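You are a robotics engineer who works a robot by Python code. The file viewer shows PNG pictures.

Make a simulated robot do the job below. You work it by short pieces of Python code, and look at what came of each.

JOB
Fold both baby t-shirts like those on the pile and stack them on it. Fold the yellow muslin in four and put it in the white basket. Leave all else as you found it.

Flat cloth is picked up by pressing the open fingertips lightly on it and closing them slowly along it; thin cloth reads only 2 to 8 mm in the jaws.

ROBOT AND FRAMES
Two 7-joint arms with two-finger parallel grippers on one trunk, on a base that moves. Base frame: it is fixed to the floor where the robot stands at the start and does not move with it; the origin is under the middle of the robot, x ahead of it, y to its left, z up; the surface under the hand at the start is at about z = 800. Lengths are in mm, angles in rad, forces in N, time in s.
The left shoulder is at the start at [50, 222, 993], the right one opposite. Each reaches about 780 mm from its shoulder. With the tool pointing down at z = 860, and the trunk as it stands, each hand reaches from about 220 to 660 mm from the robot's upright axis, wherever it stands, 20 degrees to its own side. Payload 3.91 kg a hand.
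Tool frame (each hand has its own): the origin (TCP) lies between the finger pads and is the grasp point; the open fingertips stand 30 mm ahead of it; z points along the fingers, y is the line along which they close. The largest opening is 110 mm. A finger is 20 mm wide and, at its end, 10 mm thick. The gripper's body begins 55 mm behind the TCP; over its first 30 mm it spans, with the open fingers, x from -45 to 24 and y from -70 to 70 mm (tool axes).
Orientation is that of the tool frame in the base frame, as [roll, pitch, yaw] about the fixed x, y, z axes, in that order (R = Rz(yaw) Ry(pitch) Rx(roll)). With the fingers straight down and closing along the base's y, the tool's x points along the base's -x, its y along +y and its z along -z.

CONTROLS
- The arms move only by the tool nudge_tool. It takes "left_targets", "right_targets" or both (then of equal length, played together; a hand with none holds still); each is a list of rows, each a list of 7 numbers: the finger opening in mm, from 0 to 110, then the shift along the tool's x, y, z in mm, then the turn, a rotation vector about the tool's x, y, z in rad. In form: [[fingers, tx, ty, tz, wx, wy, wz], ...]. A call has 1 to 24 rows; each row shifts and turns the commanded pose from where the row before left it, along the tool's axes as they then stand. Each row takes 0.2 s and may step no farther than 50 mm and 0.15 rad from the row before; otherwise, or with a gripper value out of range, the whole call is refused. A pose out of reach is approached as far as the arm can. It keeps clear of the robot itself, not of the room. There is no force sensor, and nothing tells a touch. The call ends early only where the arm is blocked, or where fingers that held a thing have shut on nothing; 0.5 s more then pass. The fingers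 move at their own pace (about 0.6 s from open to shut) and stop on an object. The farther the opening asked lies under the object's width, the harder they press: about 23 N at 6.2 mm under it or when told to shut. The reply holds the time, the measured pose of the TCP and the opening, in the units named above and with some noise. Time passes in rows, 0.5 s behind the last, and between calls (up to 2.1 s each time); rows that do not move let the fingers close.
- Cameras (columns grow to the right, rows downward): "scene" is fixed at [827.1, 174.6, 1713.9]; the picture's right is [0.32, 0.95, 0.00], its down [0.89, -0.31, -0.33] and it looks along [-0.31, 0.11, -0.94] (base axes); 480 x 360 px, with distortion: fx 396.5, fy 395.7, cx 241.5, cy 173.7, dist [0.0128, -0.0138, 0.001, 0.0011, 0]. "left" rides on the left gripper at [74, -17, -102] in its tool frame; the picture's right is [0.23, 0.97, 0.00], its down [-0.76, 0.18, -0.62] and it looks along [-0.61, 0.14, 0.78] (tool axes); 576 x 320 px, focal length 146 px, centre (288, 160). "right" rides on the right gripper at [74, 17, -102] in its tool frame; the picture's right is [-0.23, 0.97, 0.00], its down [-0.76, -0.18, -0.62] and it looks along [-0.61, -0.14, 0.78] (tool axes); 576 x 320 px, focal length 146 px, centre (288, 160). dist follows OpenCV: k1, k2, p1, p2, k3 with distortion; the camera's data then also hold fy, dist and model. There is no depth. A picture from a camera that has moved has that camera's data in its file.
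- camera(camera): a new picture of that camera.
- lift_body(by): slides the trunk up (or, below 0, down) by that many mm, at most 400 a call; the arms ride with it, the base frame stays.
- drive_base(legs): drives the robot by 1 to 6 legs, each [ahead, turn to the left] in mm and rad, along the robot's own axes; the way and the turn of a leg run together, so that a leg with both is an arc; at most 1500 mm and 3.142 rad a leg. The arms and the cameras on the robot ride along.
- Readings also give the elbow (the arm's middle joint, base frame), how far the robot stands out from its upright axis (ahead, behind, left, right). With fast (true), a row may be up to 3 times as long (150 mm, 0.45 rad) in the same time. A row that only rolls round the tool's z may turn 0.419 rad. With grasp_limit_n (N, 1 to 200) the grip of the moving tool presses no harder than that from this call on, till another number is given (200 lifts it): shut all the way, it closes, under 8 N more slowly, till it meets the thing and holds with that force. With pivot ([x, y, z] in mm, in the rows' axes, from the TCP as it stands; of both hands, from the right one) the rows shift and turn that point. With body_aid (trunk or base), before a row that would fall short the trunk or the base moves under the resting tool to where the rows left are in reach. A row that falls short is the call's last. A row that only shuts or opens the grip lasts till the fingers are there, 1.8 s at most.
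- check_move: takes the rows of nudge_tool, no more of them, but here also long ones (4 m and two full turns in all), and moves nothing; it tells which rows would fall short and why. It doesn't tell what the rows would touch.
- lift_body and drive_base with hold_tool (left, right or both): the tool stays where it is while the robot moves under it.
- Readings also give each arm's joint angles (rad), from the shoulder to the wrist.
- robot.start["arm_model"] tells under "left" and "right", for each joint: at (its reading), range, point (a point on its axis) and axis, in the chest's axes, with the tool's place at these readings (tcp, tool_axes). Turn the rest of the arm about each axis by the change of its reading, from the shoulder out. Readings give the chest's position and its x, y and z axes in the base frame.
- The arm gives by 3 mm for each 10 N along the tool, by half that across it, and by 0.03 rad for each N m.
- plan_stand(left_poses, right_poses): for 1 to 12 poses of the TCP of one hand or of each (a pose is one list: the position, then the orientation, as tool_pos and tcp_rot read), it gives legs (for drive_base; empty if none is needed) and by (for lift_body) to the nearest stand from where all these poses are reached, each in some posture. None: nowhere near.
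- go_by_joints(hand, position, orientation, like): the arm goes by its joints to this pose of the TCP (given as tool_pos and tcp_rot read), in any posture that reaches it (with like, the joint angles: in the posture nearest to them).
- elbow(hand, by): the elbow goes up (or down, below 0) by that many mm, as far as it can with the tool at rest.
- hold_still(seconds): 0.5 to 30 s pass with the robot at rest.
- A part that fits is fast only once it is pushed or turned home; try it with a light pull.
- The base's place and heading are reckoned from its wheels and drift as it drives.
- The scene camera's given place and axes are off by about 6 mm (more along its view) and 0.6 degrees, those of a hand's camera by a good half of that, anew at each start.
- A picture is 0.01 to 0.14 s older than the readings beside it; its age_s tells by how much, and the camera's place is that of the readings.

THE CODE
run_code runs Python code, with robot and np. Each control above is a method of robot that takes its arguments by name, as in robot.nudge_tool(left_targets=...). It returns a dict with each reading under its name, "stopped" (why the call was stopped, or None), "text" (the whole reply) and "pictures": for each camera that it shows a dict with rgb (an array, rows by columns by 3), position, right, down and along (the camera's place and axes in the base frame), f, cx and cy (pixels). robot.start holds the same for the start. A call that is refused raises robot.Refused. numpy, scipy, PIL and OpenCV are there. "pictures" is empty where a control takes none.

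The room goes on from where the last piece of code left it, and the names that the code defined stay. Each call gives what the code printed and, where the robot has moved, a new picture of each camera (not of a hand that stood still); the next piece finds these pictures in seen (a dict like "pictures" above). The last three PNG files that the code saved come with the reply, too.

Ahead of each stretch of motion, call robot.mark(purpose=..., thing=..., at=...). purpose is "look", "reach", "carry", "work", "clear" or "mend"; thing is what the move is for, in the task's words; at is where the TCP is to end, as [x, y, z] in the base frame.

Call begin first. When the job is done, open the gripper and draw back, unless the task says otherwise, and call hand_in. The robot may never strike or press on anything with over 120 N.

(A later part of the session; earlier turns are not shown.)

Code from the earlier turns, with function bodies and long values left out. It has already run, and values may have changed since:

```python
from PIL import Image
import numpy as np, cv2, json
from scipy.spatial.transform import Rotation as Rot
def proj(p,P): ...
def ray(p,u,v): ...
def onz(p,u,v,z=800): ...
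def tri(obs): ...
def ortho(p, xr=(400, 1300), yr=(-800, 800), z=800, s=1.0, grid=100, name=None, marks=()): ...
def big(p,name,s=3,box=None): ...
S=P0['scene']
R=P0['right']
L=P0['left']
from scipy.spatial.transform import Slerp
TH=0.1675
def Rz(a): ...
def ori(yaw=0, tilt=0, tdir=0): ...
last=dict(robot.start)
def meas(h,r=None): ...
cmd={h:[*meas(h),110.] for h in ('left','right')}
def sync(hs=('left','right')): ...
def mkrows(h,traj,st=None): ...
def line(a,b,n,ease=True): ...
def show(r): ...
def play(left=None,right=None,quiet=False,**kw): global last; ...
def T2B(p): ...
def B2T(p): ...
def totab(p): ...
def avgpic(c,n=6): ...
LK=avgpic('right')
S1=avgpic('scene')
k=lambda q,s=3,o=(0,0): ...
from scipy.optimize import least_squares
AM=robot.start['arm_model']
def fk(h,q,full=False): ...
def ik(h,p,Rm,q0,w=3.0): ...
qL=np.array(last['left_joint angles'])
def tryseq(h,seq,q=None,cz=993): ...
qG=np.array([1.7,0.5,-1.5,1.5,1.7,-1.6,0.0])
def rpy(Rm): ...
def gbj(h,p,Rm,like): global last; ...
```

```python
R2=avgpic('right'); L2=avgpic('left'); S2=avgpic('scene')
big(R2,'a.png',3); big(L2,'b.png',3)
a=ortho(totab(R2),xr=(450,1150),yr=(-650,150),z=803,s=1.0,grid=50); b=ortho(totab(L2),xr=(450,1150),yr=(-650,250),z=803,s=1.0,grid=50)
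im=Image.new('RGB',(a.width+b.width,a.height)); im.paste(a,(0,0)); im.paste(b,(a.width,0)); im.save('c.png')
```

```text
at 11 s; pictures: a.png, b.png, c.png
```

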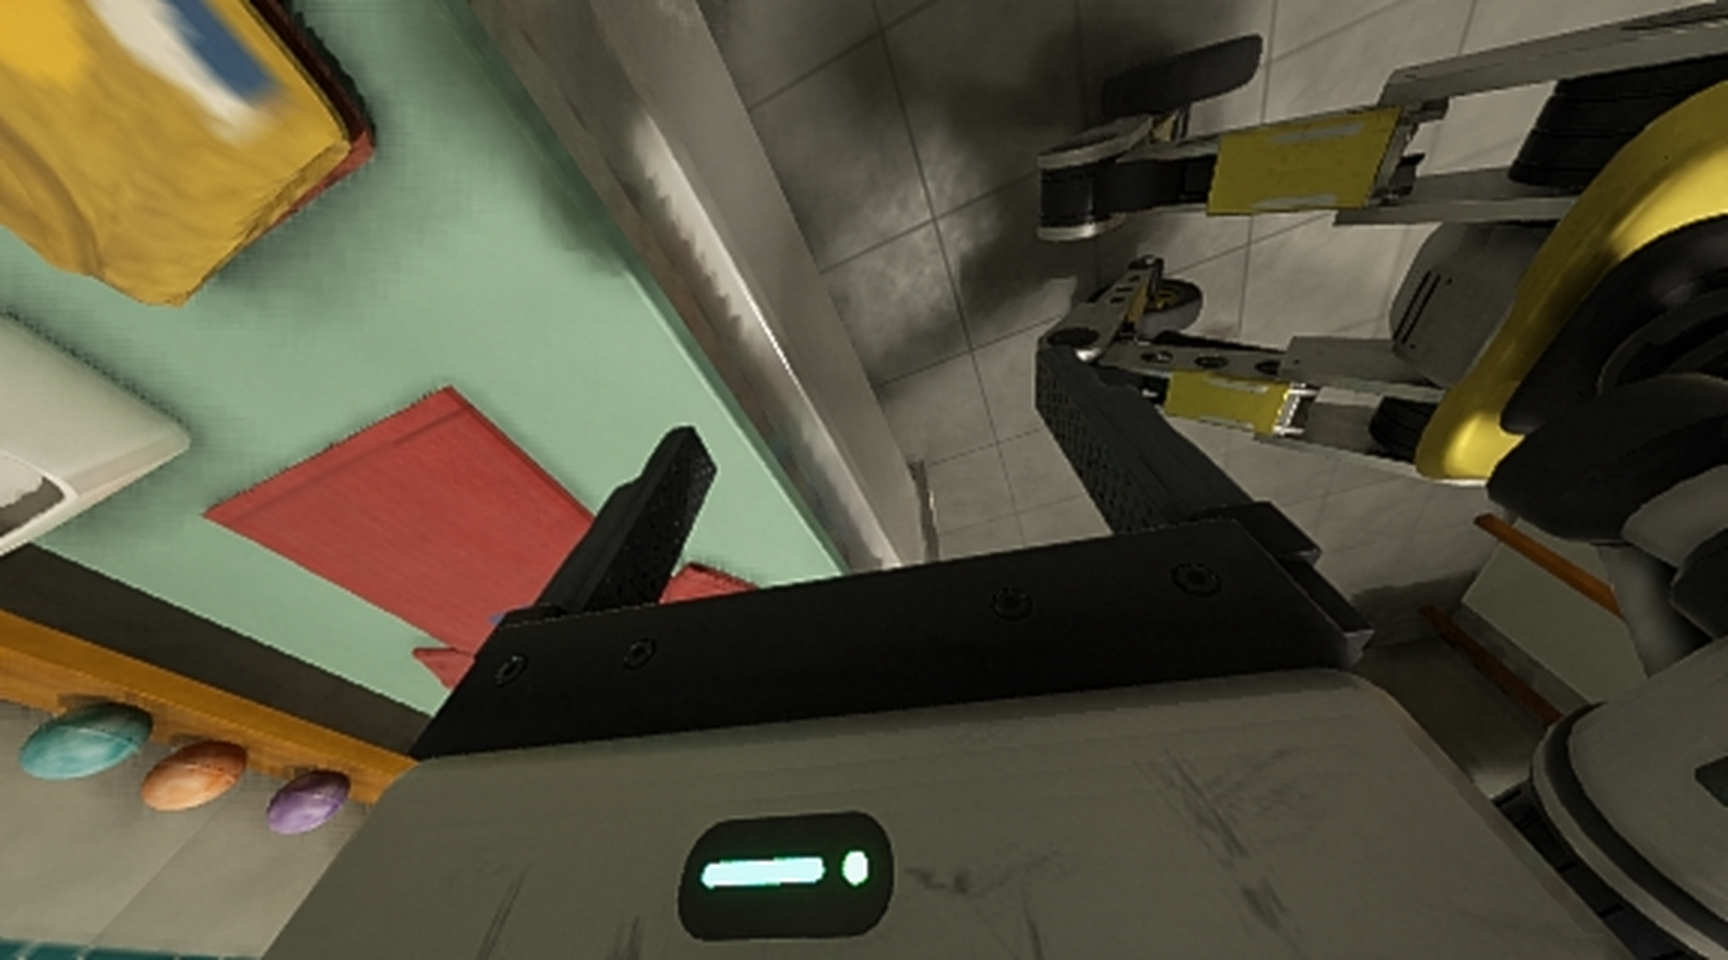

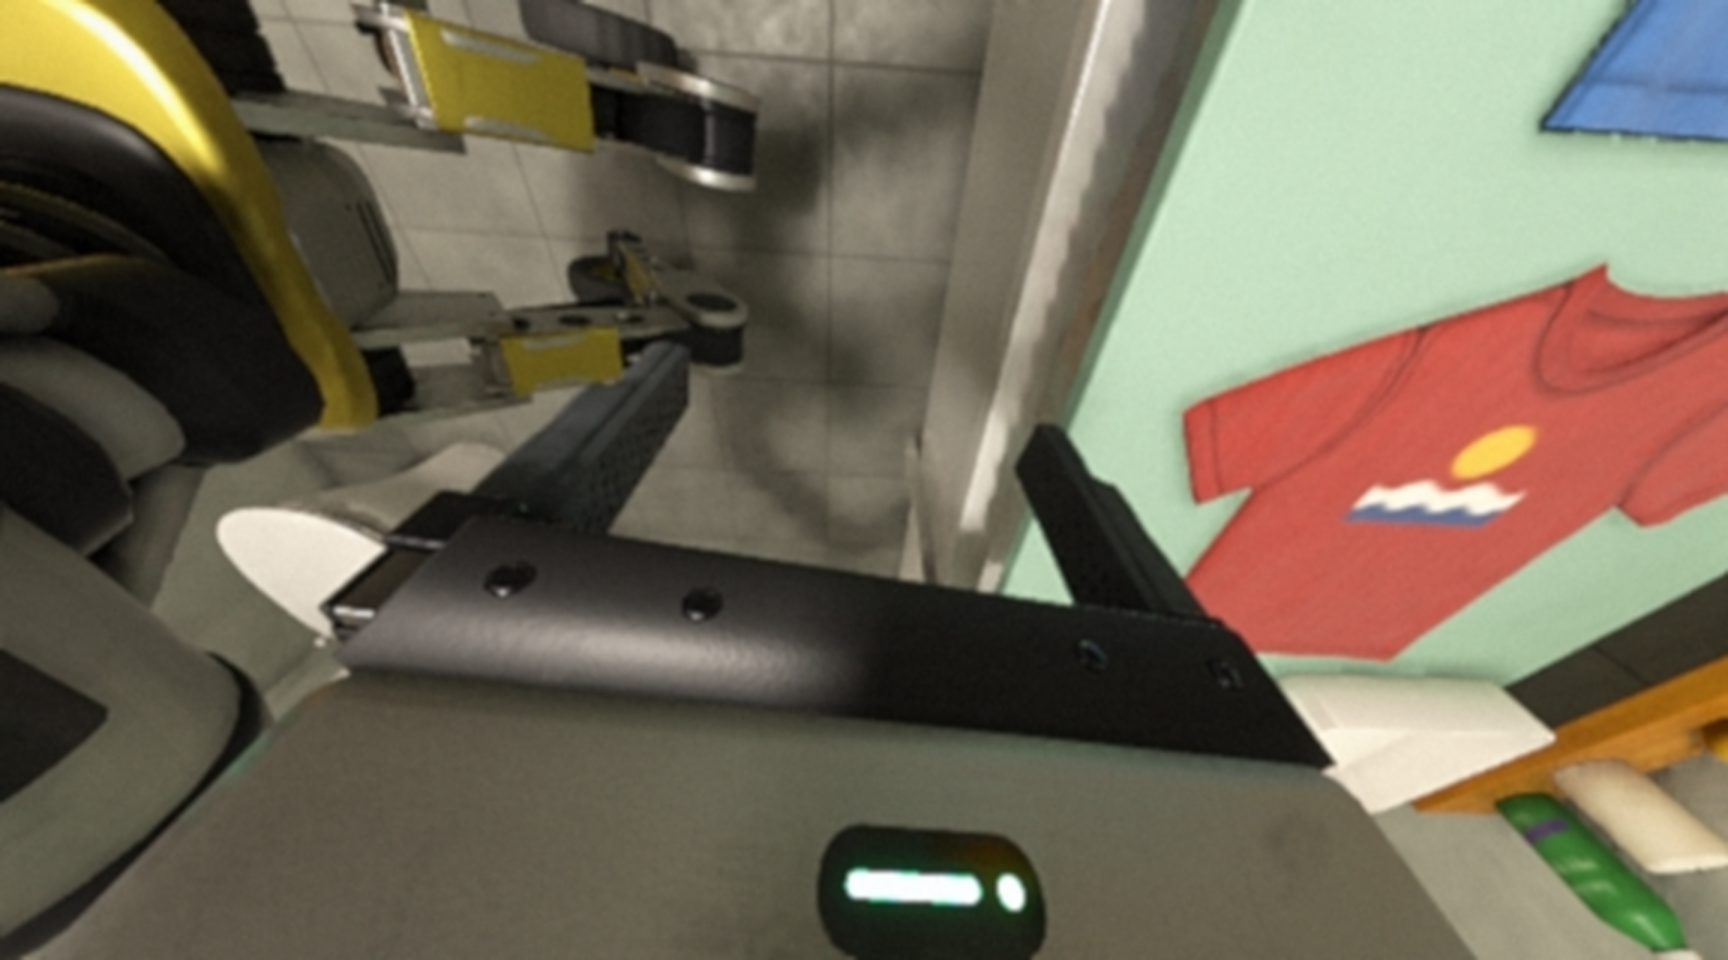

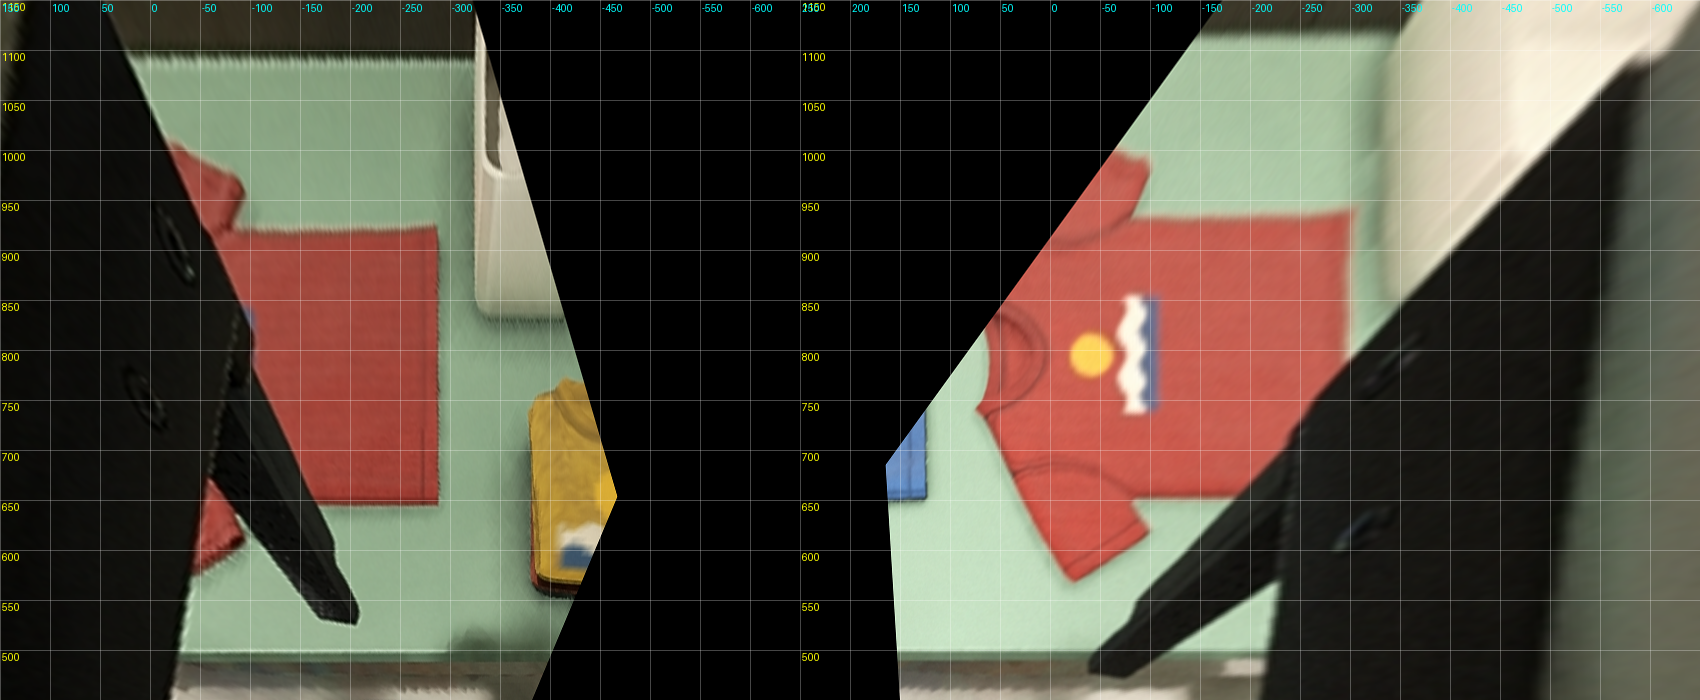

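```python
views={'S':('scene',S2),'R0':('right',R),'L0':('left',L),'LK':('right',LK),'R2':('right',R2),'L2':('left',L2)}
OBS={'S':dict(bst=(930,411),bhn=(693,645),bhf=(871,970),rst=(483,639),rsl=(414,735),rhn=(193,910),rnn=(688,776),rnf=(749,891),sun=(581,909),pn=(469,884),pf=(534,1027),rap=(453,768),tcl=(1003,296),bnn=(1137,532),bft=(1243,895),bsl=(877,495)),
'R0':dict(bst=(1687,114),bsl=(1480,255),bhn=(1167,402),rst=(972,376),rsl=(902,452),rhn=(740,535),tcr=(422,514),bnn=(1698,330),bft=(1420,581),pn=(931,541),rap=(925,476)),
'L0':dict(bst=(848,522),bsl=(772,555),rst=(375,502),rsl=(324,537),rhn=(146,555),tcl=(998,461)),
'LK':dict(rhn=(1056,290),rhf=(1036,506),rsl=(1422,137),rnn=(1576,267),rnf=(1467,371),sun=(1353,361),pn=(1297,326),pf=(1241,423),tcr=(518,186),bhf=(1457,428),rap=(1414,199)),
'R2':dict(rhn=(451,386),rhf=(204,515),rsl=(690,562),rfl=(413,650)),
'L2':dict(bhn=(1542,128),rst=(1183,413),rsl=(1197,504),rnn=(1606,264),sun=(1494,452),pn=(1343,519),pf=(1487,527),rhf=(1389,660),rap=(1252,488),rfl=(1644,526))}
def corr(p,c):
    q=dict(p); A=np.array([p['right'],p['down'],p['along']],float).T
    q['position']=np.array(p['position'],float)+A@c[:3]
    B=A@Rot.from_rotvec(c[3:]).as_matrix()
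    q['right'],q['down'],q['along']=B.T
    return q
names=sorted({k for o in OBS.values() for k in o}); ci={'scene':0,'right':1,'left':2}
k3=lambda q:((q[0]+.5)/3-.5,(q[1]+.5)/3-.5)
X0=np.array([onz(*[(views[v][1],*k3(OBS[v][n])) for v in OBS if n in OBS[v]][0],804) for n in names])
def res(x):
    C=x[:18].reshape(3,6); X=x[18:-1].reshape(-1,3); zt=x[-1]; out=[]
    for v,(c,p) in views.items():
        q=corr(p,C[ci[c]])
        for n,uv in OBS[v].items():
            u,w=proj(q,X[names.index(n)]); a,b=k3(uv); out+=[(u-a)/.6,(w-b)/.6]
    out+=list(C[0]/[4,4,8,.007,.007,.007])+list(C[1]/[2,2,3,.005,.005,.005])+list(C[2]/[2,2,3,.005,.005,.005])
    for n,P in zip(names,X): out.append((P[2]-zt)/.7 if n.startswith('tc') else (P[2]-zt-5)/3)
    out.append((zt-800)/4)
    return np.array(out,float)
s=least_squares(res,np.r_[np.zeros(18),X0.ravel(),800],loss='soft_l1')
CC={c:s.x[:18].reshape(3,6)[i] for c,i in ci.items()}
np.set_printoptions(suppress=True,linewidth=200)
for c in CC: print(c,CC[c].round(4))
print('zt',s.x[-1],'rms',np.sqrt(np.mean(res(s.x)**2)))
PT={n:B2T(P) for n,P in zip(names,s.x[18:-1].reshape(-1,3))}
for n in PT: print(n,PT[n].round(1))
print('knee',tri([(R2,*k3((1040,238))),(L2,*k3((742,370)))]), tri([(R2,*k3((1040,165))),(L2,*k3((742,372)))]),tri([(S2,*k3((478,447))),(L2,*k3((755,185)))]))
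```

```text
scene [ 0.7365  0.4116 11.976   0.0027  0.0015 -0.0011]
right [ 0.476   0.0144  2.5693  0.001  -0.0048  0.0033]
left [-0.138   0.1276  6.2905  0.0009 -0.0081  0.0054]
zt 800.9498391747668 rms 0.6525573420577645
bft [992.3 377.5 808.1]
bhf [909.2 118.1 807.5]
bhn [642.8 117.1 806. ]
bnn [729.4 471.1 806.2]
bsl [605.8 305.9 806.4]
bst [560.9 381.  807. ]
pf [ 830.  -105.6  808.9]
pn [ 722.3 -106.7  806.5]
rap [640.  -83.3 805.8]
rfl [ 950.7 -100.   806.9]
rhf [ 905.4 -288.1  808.9]
rhn [ 641.8 -287.4  804.6]
rnf [821.9  68.3 805.6]
rnn [728.6  68.2 805.2]
rsl [606.2 -98.8 805.5]
rst [559.7 -24.2 805.8]
sun [775.9 -42.5 807.2]
tcl [494.5 497.4 800.7]
tcr [ 495.7 -572.5  800.8]
knee (array([ 238.3, -105.9,  520.1]), array([6.1, 6.1])) (array([ 215.1, -159.2,  424. ]), array([1.2, 1.2])) (array([210. ,  77.2, 399.3]), array([4.4, 4.4]))
at 11 s; pictures: none, as the robot has not moved
```

```python
def base(): return np.array(last['robot x, y, heading'],float)
def drive(legs,**kw):
    global last
    b0=base(); r=robot.drive_base(legs=[[float(a),float(b)] for a,b in legs],**kw); last=r
    sync(); show(r)
    if r['stopped']: print(r['text'])
    return r
b=base(); g=T2B([235,290,0]); d=g[:2]-b[:2]; a=np.arctan2(d[1],d[0])
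robot.mark(purpose='reach',thing='blue t-shirt',at=[float(x) for x in T2B([585,378,950])])
r=drive([[0,a-b[2]],[np.linalg.norm(d),0],[0,TH-a]])
print(B2T([*base()[:2],0]),B2T(meas('left')[0]),B2T(meas('right')[0]))
def pics(cs=('scene','left','right'),n=5):
    return {c:totab(corr(avgpic(c,n),CC[c])) for c in cs}
def trio(P,xr,yr,z=806,s=1.0,name='c.png',marks=(),cs=None):
    ims=[ortho(P[c],xr=xr,yr=yr,z=z,s=s,grid=50,marks=marks) for c in (cs or P)]
    im=Image.new('RGB',(sum(i.width for i in ims),ims[0].height)); x=0
    for i in ims: im.paste(i,(x,0)); x+=i.width
    im.save(name)
P=pics()
trio(P,(450,1050),(-50,620),s=1.2,marks=[PT[n] for n in PT],cs=('left','right'))
```

```text
t 18.9 stopped None
left [525.5 460.1 949.6] err [0. 0. 0.] 0.0 grip 109.9 q [1.923, 0.569, -1.454, 1.957, 1.969, -1.737, -0.133] elb [429.0, 726.9, 1085.0]
right [637.1 222.6 949.7] err [0. 0. 0.] 0.0 grip 109.9 q [1.864, 0.709, -1.464, 1.745, 1.852, -1.815, -0.485] elb [527.0, -34.0, 1063.0]
chest [192.6, 321.0, 992.5] base [193.2, 318.0, 0.149] out [500.0, 290.0, 420.0, 460.0]
[243.51237671 281.33958553   0.        ] [594.85232743 366.0505     949.6       ] [665.29495353 113.26868414 949.7       ]
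at 19 s; pictures: scene, right, left, c.png
```

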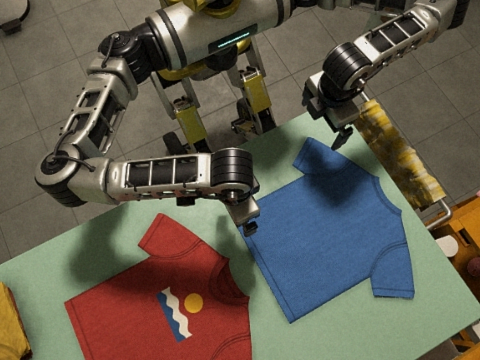

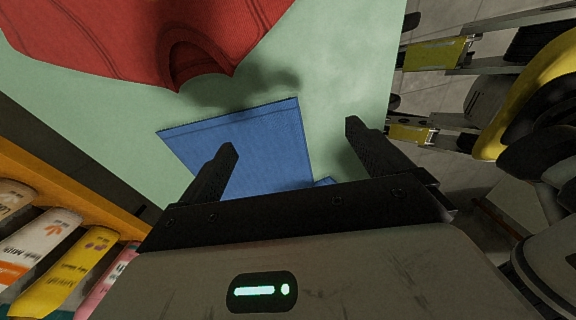

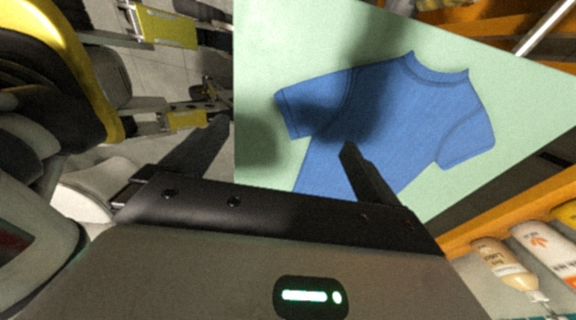

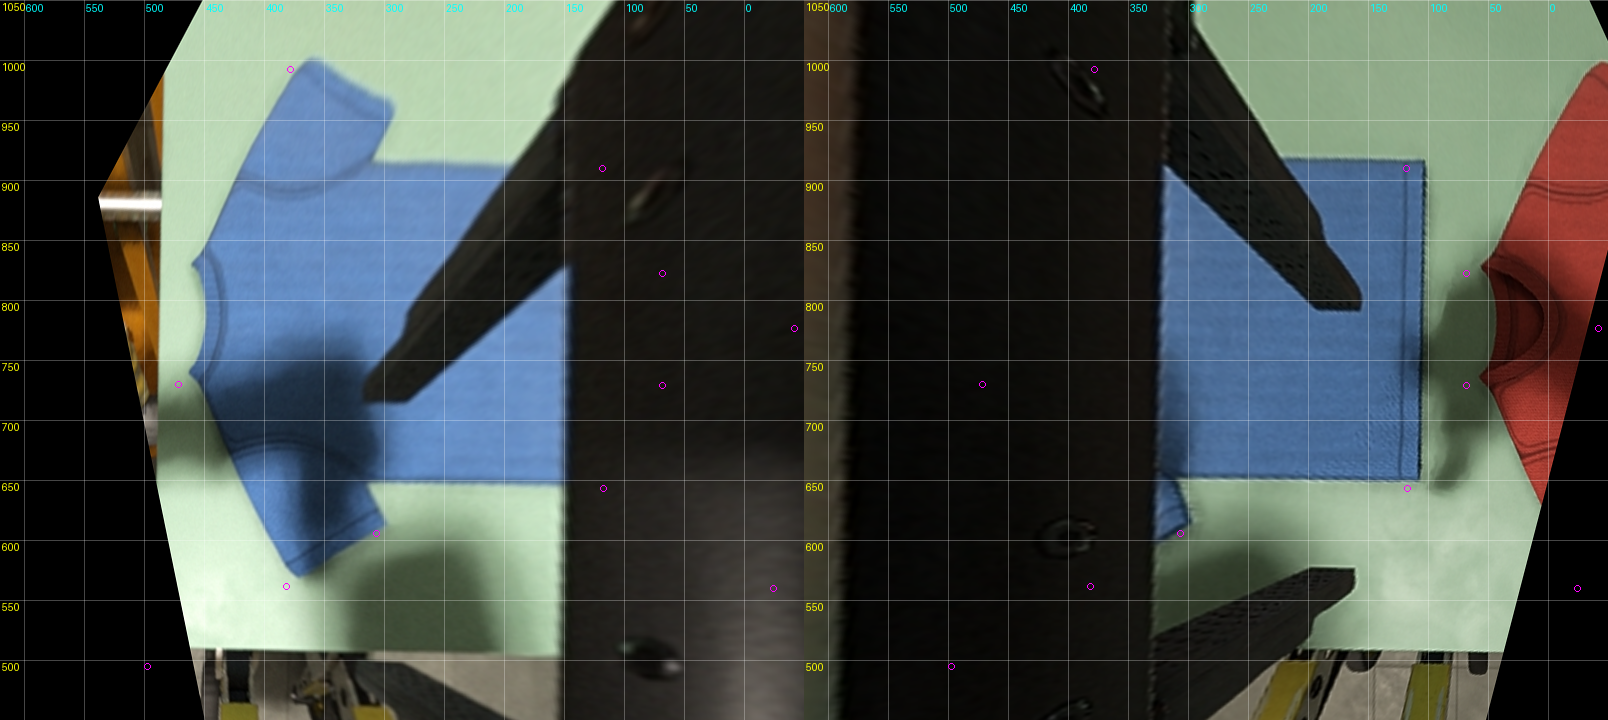

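```python
TO=[TH,np.zeros(3)]
def T2B(p): return Rz(TO[0])@np.array(p,float)+TO[1]
def B2T(p): return Rz(-TO[0])@(np.array(p,float)-TO[1])
def totab(p):
    q=dict(p); fixed='dist' in p
    A=Rz(-TH) if fixed else Rz(-TO[0])
    for k in ('right','down','along'): q[k]=A@np.array(p[k],float)
    q['position']=A@np.array(p['position'],float) if fixed else B2T(p['position'])
    return q
def meas(h,r=None):
    r=r or last
    return B2T(r[h+'_tool_pos']),Rz(-TO[0])@Rot.from_euler('xyz',r[h+'_tcp_rot']).as_matrix()
def rereg(true,seenp):
    a=np.array(true,float)[:,:2]; b=np.array([T2B([*p[:2],0])[:2] for p in seenp])
    ca,cb=a.mean(0),b.mean(0); H=(a-ca).T@(b-cb); ang=np.arctan2(H[0,1]-H[1,0],H[0,0]+H[1,1])
    t=np.r_[cb-Rz(ang)[:2,:2]@ca,0]
    old={h:(T2B(cmd[h][0]),Rz(TO[0])@cmd[h][1]) for h in cmd}
    TO[0],TO[1]=ang,t
    for h in cmd: cmd[h][0],cmd[h][1]=B2T(old[h][0]),Rz(-ang)@old[h][1]
    print('TO',TO,'res',(a@Rz(ang)[:2,:2].T+t[:2]-b).round(1).tolist())
def stand():
    b=base(); return np.r_[B2T([b[0],b[1],0])[:2],b[2]-TO[0]]
def show(r):
    print('t',r['t'],'stopped',r['stopped'])
    for h in ('left','right'):
        p,Rm=meas(h,r)
        print(h,p.round(1),'err',(p-cmd[h][0]).round(1),round(float(np.linalg.norm(Rot.from_matrix(cmd[h][1].T@Rm).as_rotvec())),3),'grip',r[h+'_grip_width'],'q',np.round(r[h+'_joint angles'],2).tolist())
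    print('chest z',r['chest position'][2],'stand',stand().round(3))
def mark(purpose,thing,at): robot.mark(purpose=purpose,thing=thing,at=[round(float(x),1) for x in T2B(at)])
sync()
rereg([PT[n] for n in ('bst','bnn','bft','bsl','bhn','bhf','rnn','rnf')],[(569.2,371.7),(740,461.7),(1001.7,360),(613.3,298.3),(650,105.8),(916.7,101.7),(735.8,56.7),(828.3,55)])
print(stand(),cmd)
def check(left=None,right=None):
    a={}
    for h,t in (('left',left),('right',right)):
        if t:
            if len(t)>24: t=[t[int(round(i))] for i in np.linspace(0,len(t)-1,24)]
            a[h+'_targets']=mkrows(h,t)
    tx=robot.check_move(**a)['text']; print('check:',tx); return 'fall short' not in tx
def K(p,Rm,g): return (np.array(p,float),Rm,float(g))
check(left=[K((585,383,832),ori(-90),36),K((455,383,850),ori(-90,10,180),0),K((560,383,950),ori(-90,25,180),0),K((700,383,842),ori(-90,45,180),0)],
      right=[K((664,131,832),ori(90),36),K((535,131,845),ori(90,10,180),0),K((570,131,880),ori(90,25,180),0),K((620,131,842),ori(90,45,180),0)])
```

```text
TO [np.float64(0.15353374204797832), array([ 4.96024508, -0.73615464,  0.        ])] res [[1.7, 0.1], [1.0, -2.3], [0.2, 2.1], [1.8, -2.2], [-1.0, 0.6], [-1.5, 1.9], [-1.5, -0.5], [-0.8, 0.1]]
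[234.77017847 286.19906517  -0.00453374] {'left': [array([584.89280818, 375.80846294, 949.6       ]), array([[ 0.00533003,  0.99998454, -0.00158197],
       [ 0.9999838 , -0.00532685,  0.00200846],
       [ 0.002     , -0.00159265, -0.99999673]]), 110.0], 'right': [array([658.85886553, 124.03508793, 949.7       ]), array([[-0.00473734, -0.99998869,  0.00043103],
       [-0.99997628,  0.00473943,  0.00499799],
       [-0.00499998, -0.00040734, -0.99998742]]), np.float64(110.0)]}
check: every row is in reach
at 19 s; pictures: scene
```

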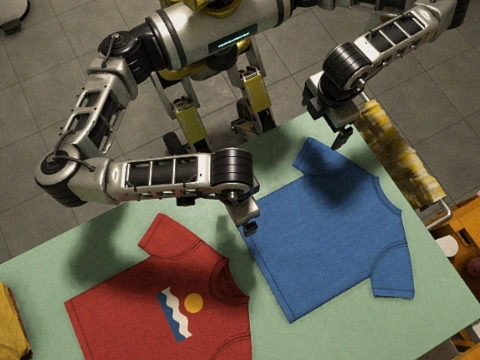

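```python
mark('reach','blue t-shirt, near sleeve and hem corner',(586,375,832))
r=play(left=line(cmd['left'],K((586,375,841),ori(-90),36),6),right=line(cmd['right'],K((665,131,841),ori(90),36),6))
P=pics()
def tips(h,w=None):
    p,Rm=meas(h); w=last[h+'_grip_width'] if w is None else w
    return [p+Rm@np.array([a,b*(w/2+c),30]) for a in(-10,10) for b in(-1,1) for c in (0,10)]
def close_view(P,z=806,r=70,s=4,name='a.png',hs=('left','right')):
    ims=[]
    for h in hs:
        p=meas(h)[0]; u,v=int(p[0]),int(p[1])
        ims.append(ortho(P[h],xr=(u-r,u+r),yr=(v-r,v+r),z=z,s=s,grid=20,marks=tips(h)))
    im=Image.new('RGB',(sum(i.width for i in ims),ims[0].height)); x=0
    for i in ims: im.paste(i,(x,0)); x+=i.width
    im.save(name)
def zoom2(P,name='b.png',box=(188,60,388,220),s=4):
    ims=[Image.fromarray(P[h]['rgb']).crop(box).resize(((box[2]-box[0])*s,(box[3]-box[1])*s),Image.LANCZOS) for h in ('left','right')]
    im=Image.new('RGB',(ims[0].width*2,ims[0].height)); im.paste(ims[0],(0,0)); im.paste(ims[1],(ims[0].width,0)); im.save(name)
close_view(P); zoom2(P)
```

```text
t 20.6 stopped None
left [586.2 374.8 841. ] err [ 0.2 -0.2 -0. ] 0.006 grip 36.0 q [1.74, 0.59, -1.61, 2.07, 1.72, -1.55, -0.09]
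right [664.7 130.7 840.8] err [-0.3 -0.3 -0.2] 0.004 grip 36.0 q [1.68, 0.73, -1.58, 1.83, 1.67, -1.61, -0.47]
chest z 992.2 stand [234.77  286.199  -0.005]
at 21 s; pictures: scene, right, left, a.png, b.png
```

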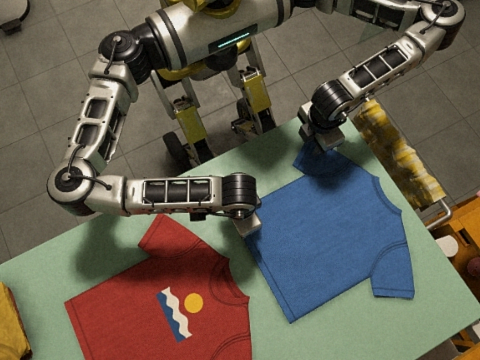

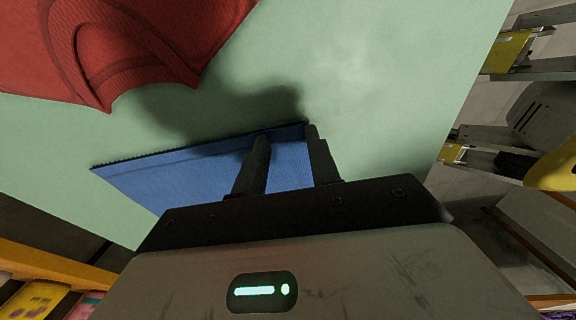

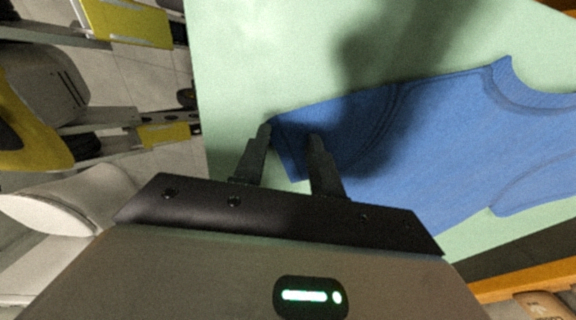

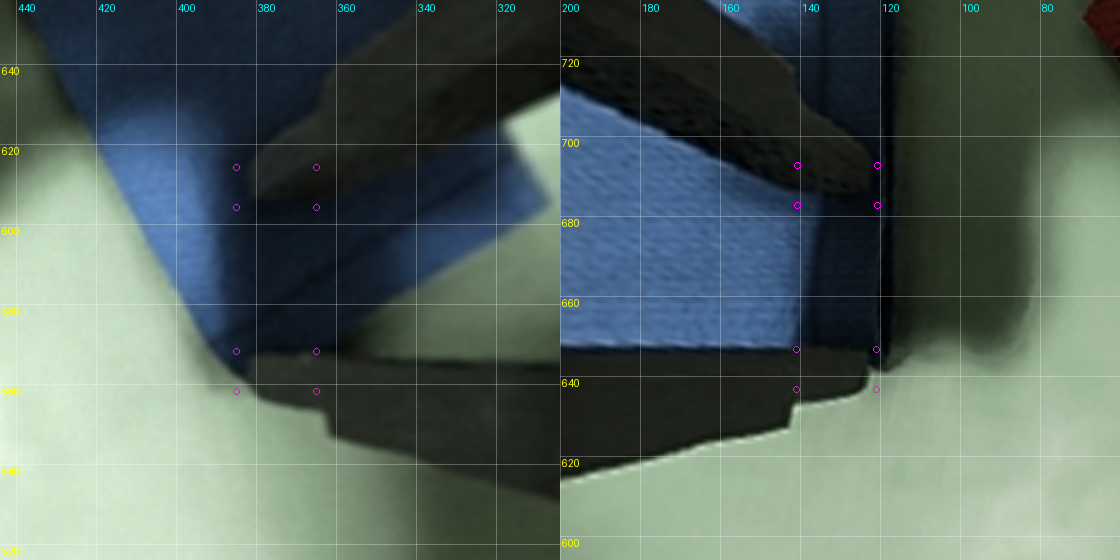

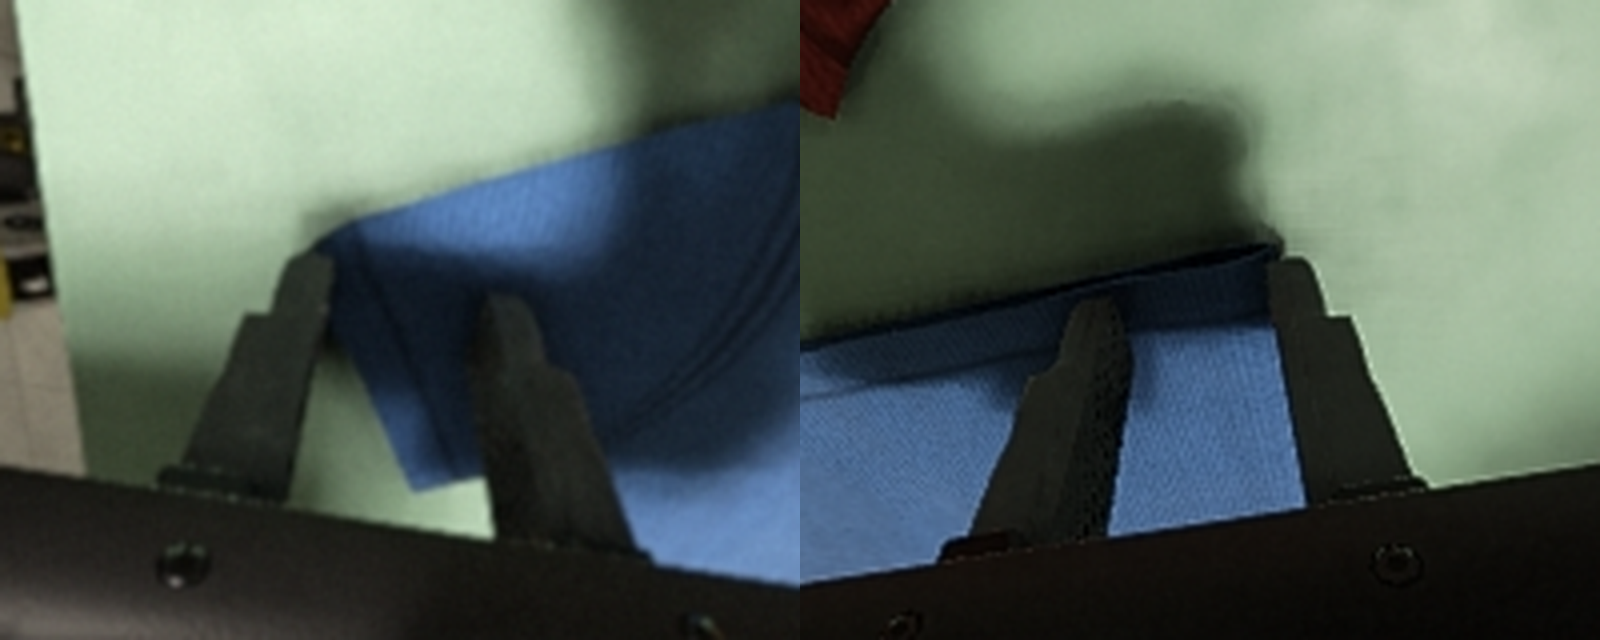

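```python
r=play(left=line(cmd['left'],K((588,378,831),ori(-90),36),3),right=line(cmd['right'],K((665,131,831),ori(90),36),3))
P=pics(('left','right'),3); zoom2(P)
```

```text
t 21.3 stopped None
left [587.8 377.5 832.3] err [-0.2 -0.5  1.3] 0.004 grip 36.0 q [1.72, 0.6, -1.62, 2.07, 1.7, -1.54, -0.09]
right [664.9 130.9 832.6] err [-0.1 -0.1  1.6] 0.005 grip 36.0 q [1.67, 0.73, -1.59, 1.83, 1.65, -1.59, -0.47]
chest z 992.3 stand [234.77  286.199  -0.005]
at 21 s; pictures: scene, right, left, b.png
```

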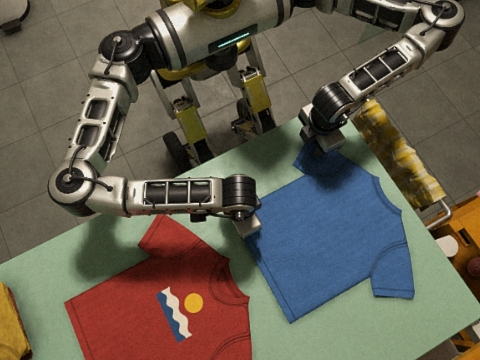

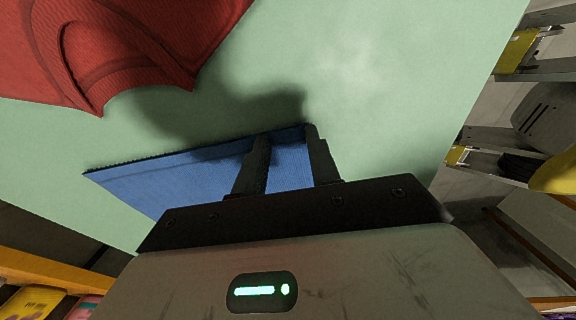

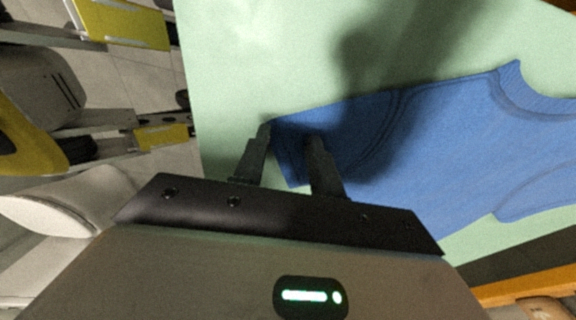

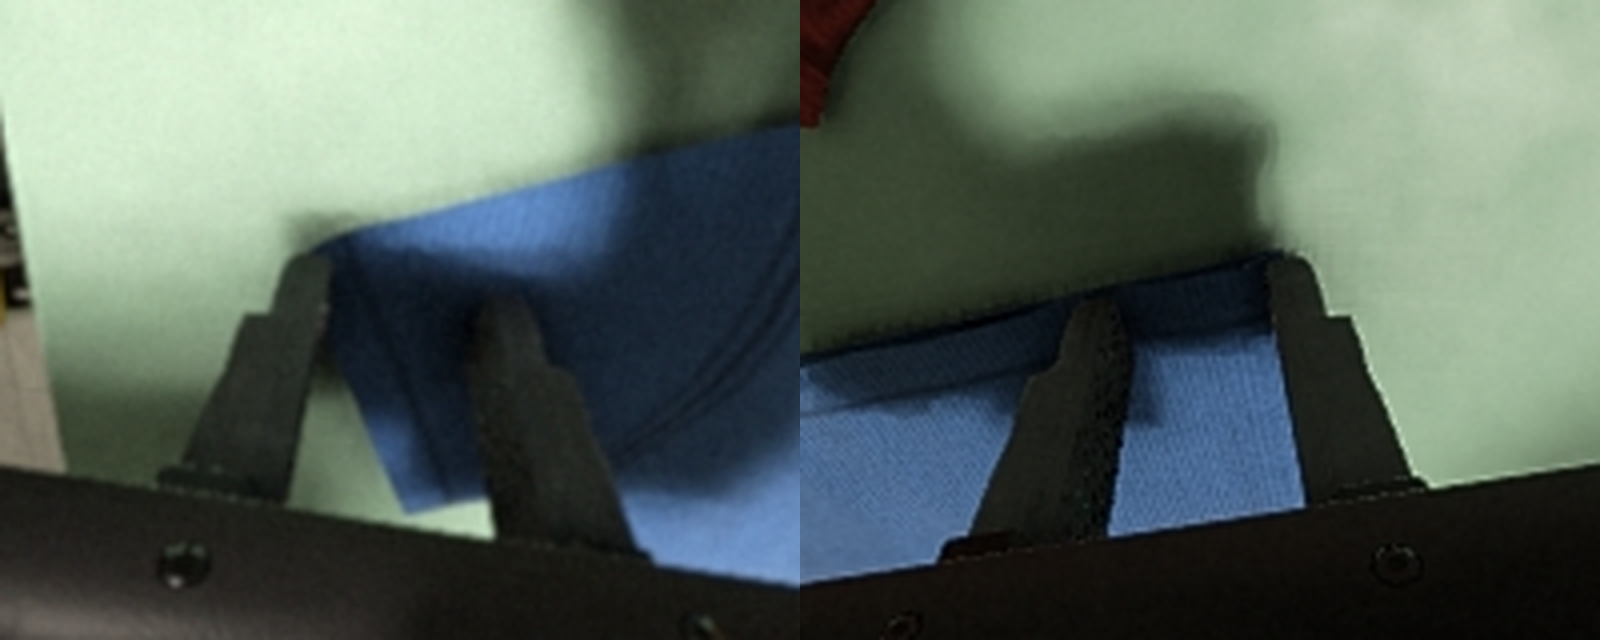

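```python
def gripseq(h,gs): return [(cmd[h][0],cmd[h][1],g) for g in gs]
gs=[30,24,18,12,6,0]
r=play(left=gripseq('left',gs),right=gripseq('right',gs))
P=pics(('left','right'),3); zoom2(P)
```

```text
t 28.7 stopped None
left [587.5 377.6 832.5] err [-0.5 -0.4  1.5] 0.008 grip 4.2 q [1.72, 0.61, -1.62, 2.08, 1.69, -1.54, -0.09]
right [664.7 131.4 832.6] err [-0.3  0.4  1.6] 0.004 grip 5.6 q [1.66, 0.73, -1.59, 1.84, 1.65, -1.59, -0.46]
chest z 992.2 stand [234.77  286.199  -0.005]
at 29 s; pictures: scene, right, left, b.png
```

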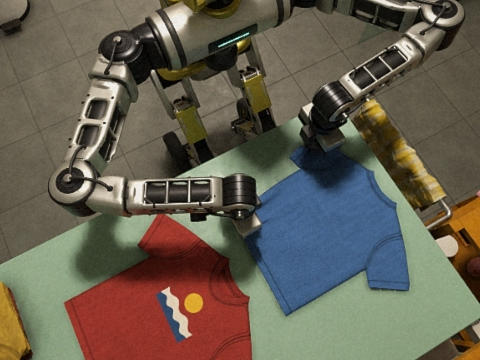

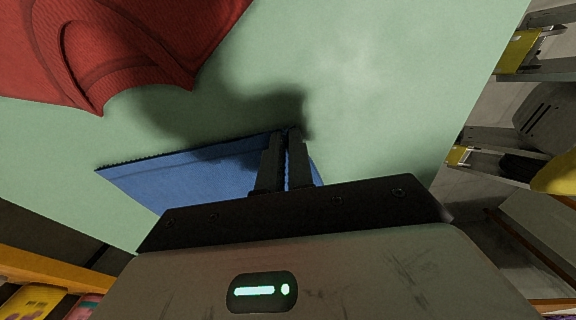

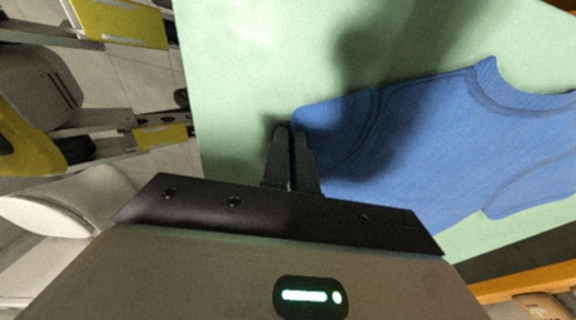

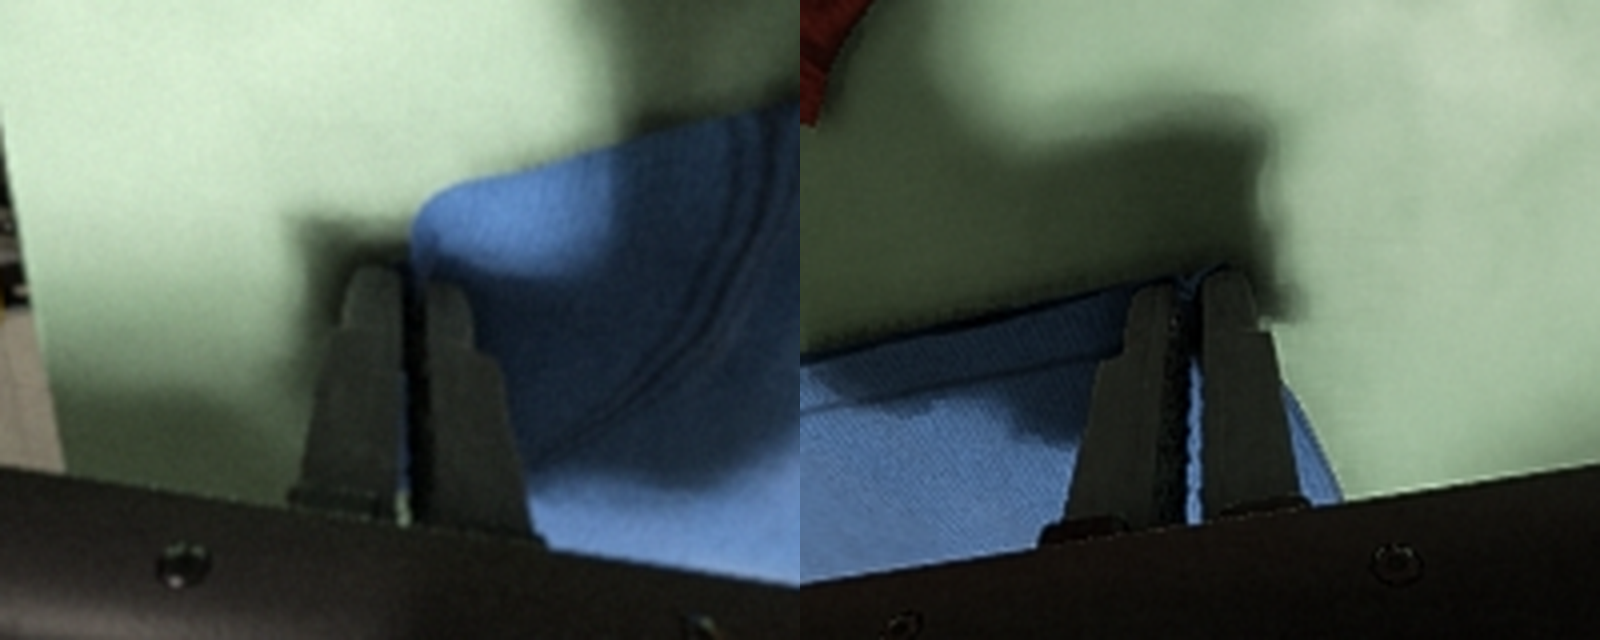

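```python
mark('work','blue t-shirt: draw it nearer and fold the near side in',(692,378,842))
r=play(left=line(cmd['left'],K((478,378,843),ori(-90),0),8),right=line(cmd['right'],K((555,131,841),ori(90),0),8))
P=pics(); zoom2(P)
ortho(P['scene'],xr=(400,950),yr=(-50,600),z=806,s=2,grid=50,name='a.png')
```

```text
t 30.8 stopped None
left [477.8 377.7 842.6] err [-0.2 -0.3 -0.4] 0.008 grip 4.2 q [1.77, 0.59, -1.57, 2.45, 1.76, -1.52, 0.29]
right [555.3 130.7 841.1] err [ 0.3 -0.3  0.1] 0.003 grip 5.2 q [1.68, 0.88, -1.54, 2.28, 1.7, -1.61, -0.17]
chest z 992.5 stand [234.77  286.199  -0.005]
at 31 s; pictures: scene, right, left, b.png, a.png
```

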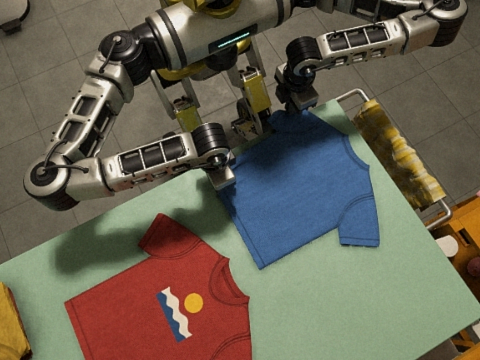

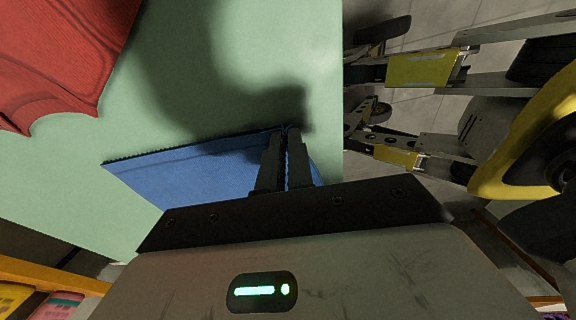

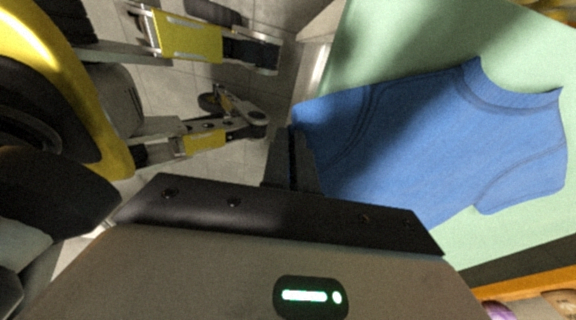

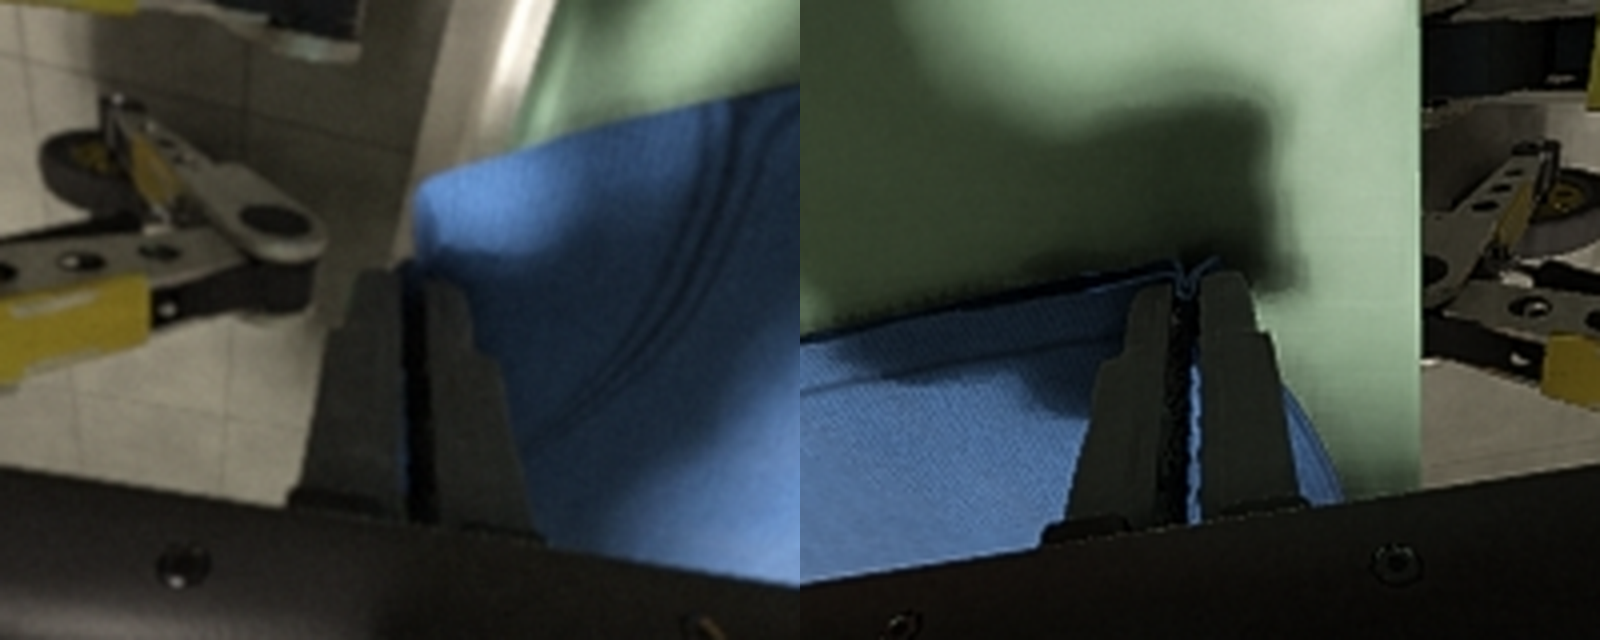

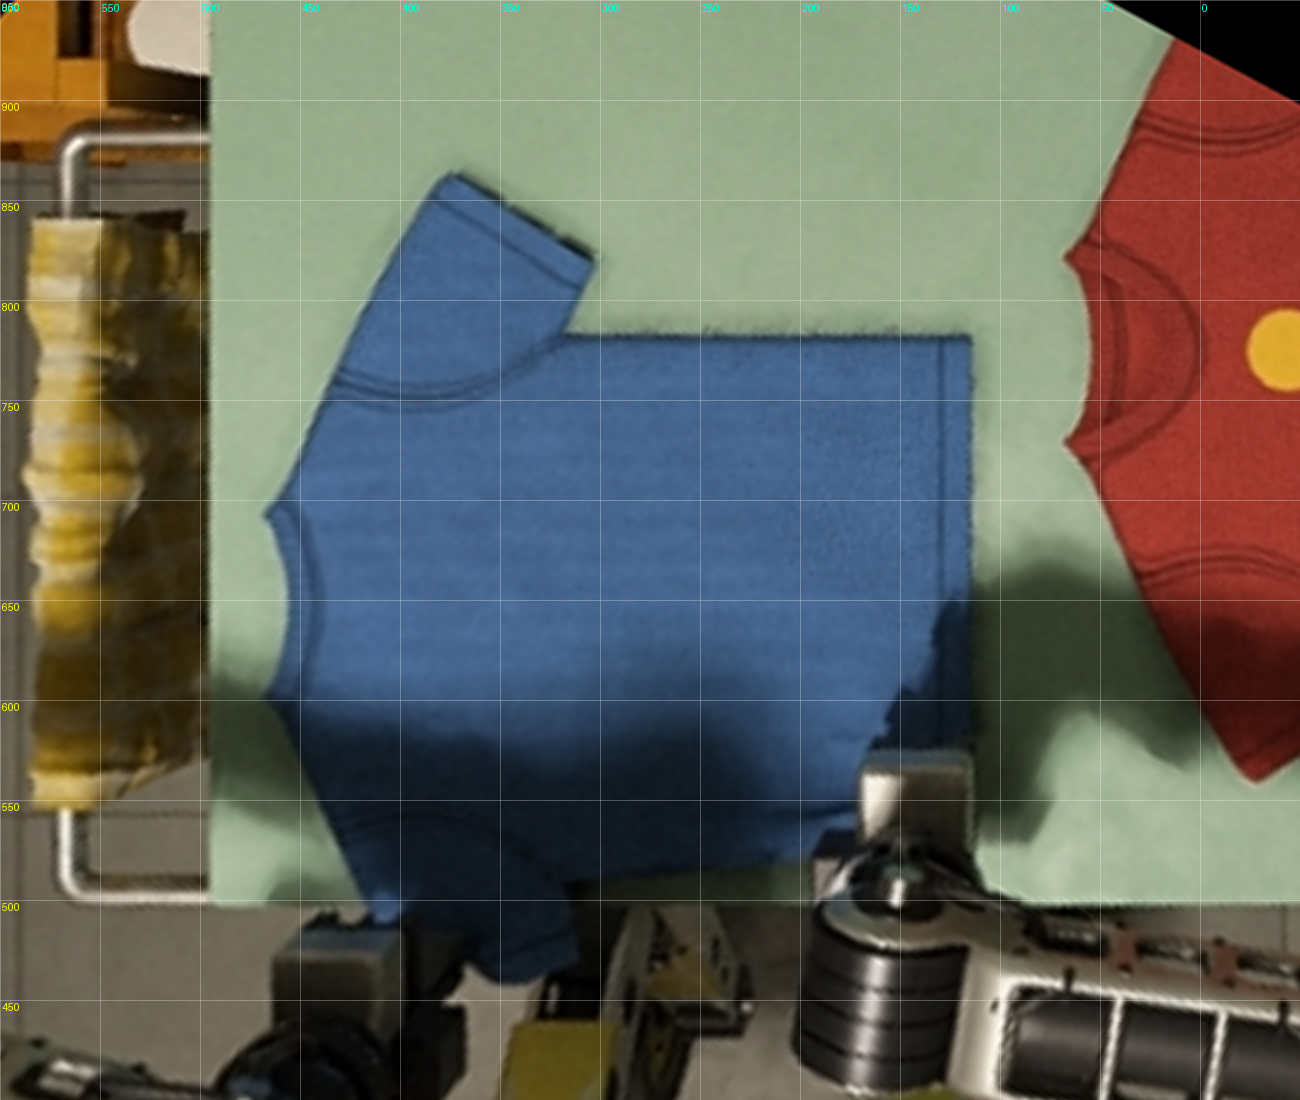

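```python
def TK(tip,Rm,g): return (np.array(tip,float)-30*Rm[:,2],Rm,float(g))
def tipof(h): return cmd[h][0]+30*cmd[h][1][:,2]
def smooth(n):
    s=np.arange(1,n+1)/n; return 0.4*s+0.6*(1-np.cos(np.pi*s))/2
def arc(h,end,Rend,height,n,g=0):
    a=tipof(h); b=np.array(end,float); sl=Slerp([0,1],Rot.from_matrix([cmd[h][1],Rend])); out=[]
    for t in smooth(n):
        t=min(t,1); w=(1-np.cos(np.pi*t))/2
        out.append(TK(a+(b-a)*w+[0,0,height*np.sin(np.pi*t)],sl(t).as_matrix(),g))
    return out
tl=arc('left',(660,378,822),ori(-90,44,180),66,14); tr=arc('right',(582,131,822),ori(90,46,180),14,14)
if check(tl,tr):
    r=play(left=tl,right=tr)
    P=pics(); zoom2(P)
    ortho(P['scene'],xr=(400,950),yr=(-50,600),z=806,s=2,grid=50,name='a.png')
```

```text
check: every row is in reach
t 34.1 stopped None
left [681.6 378.1 843.5] err [ 0.7  0.1 -0.1] 0.007 grip 3.8 q [1.67, 0.19, -1.85, 0.91, 2.32, -2.01, -0.8]
right [603.8 131.3 843.2] err [0.2 0.3 0.4] 0.005 grip 3.5 q [1.63, 0.57, -1.72, 1.47, 2.28, -1.95, -0.59]
chest z 992.7 stand [234.77  286.199  -0.005]
at 35 s; pictures: scene, right, left, b.png, a.png
```

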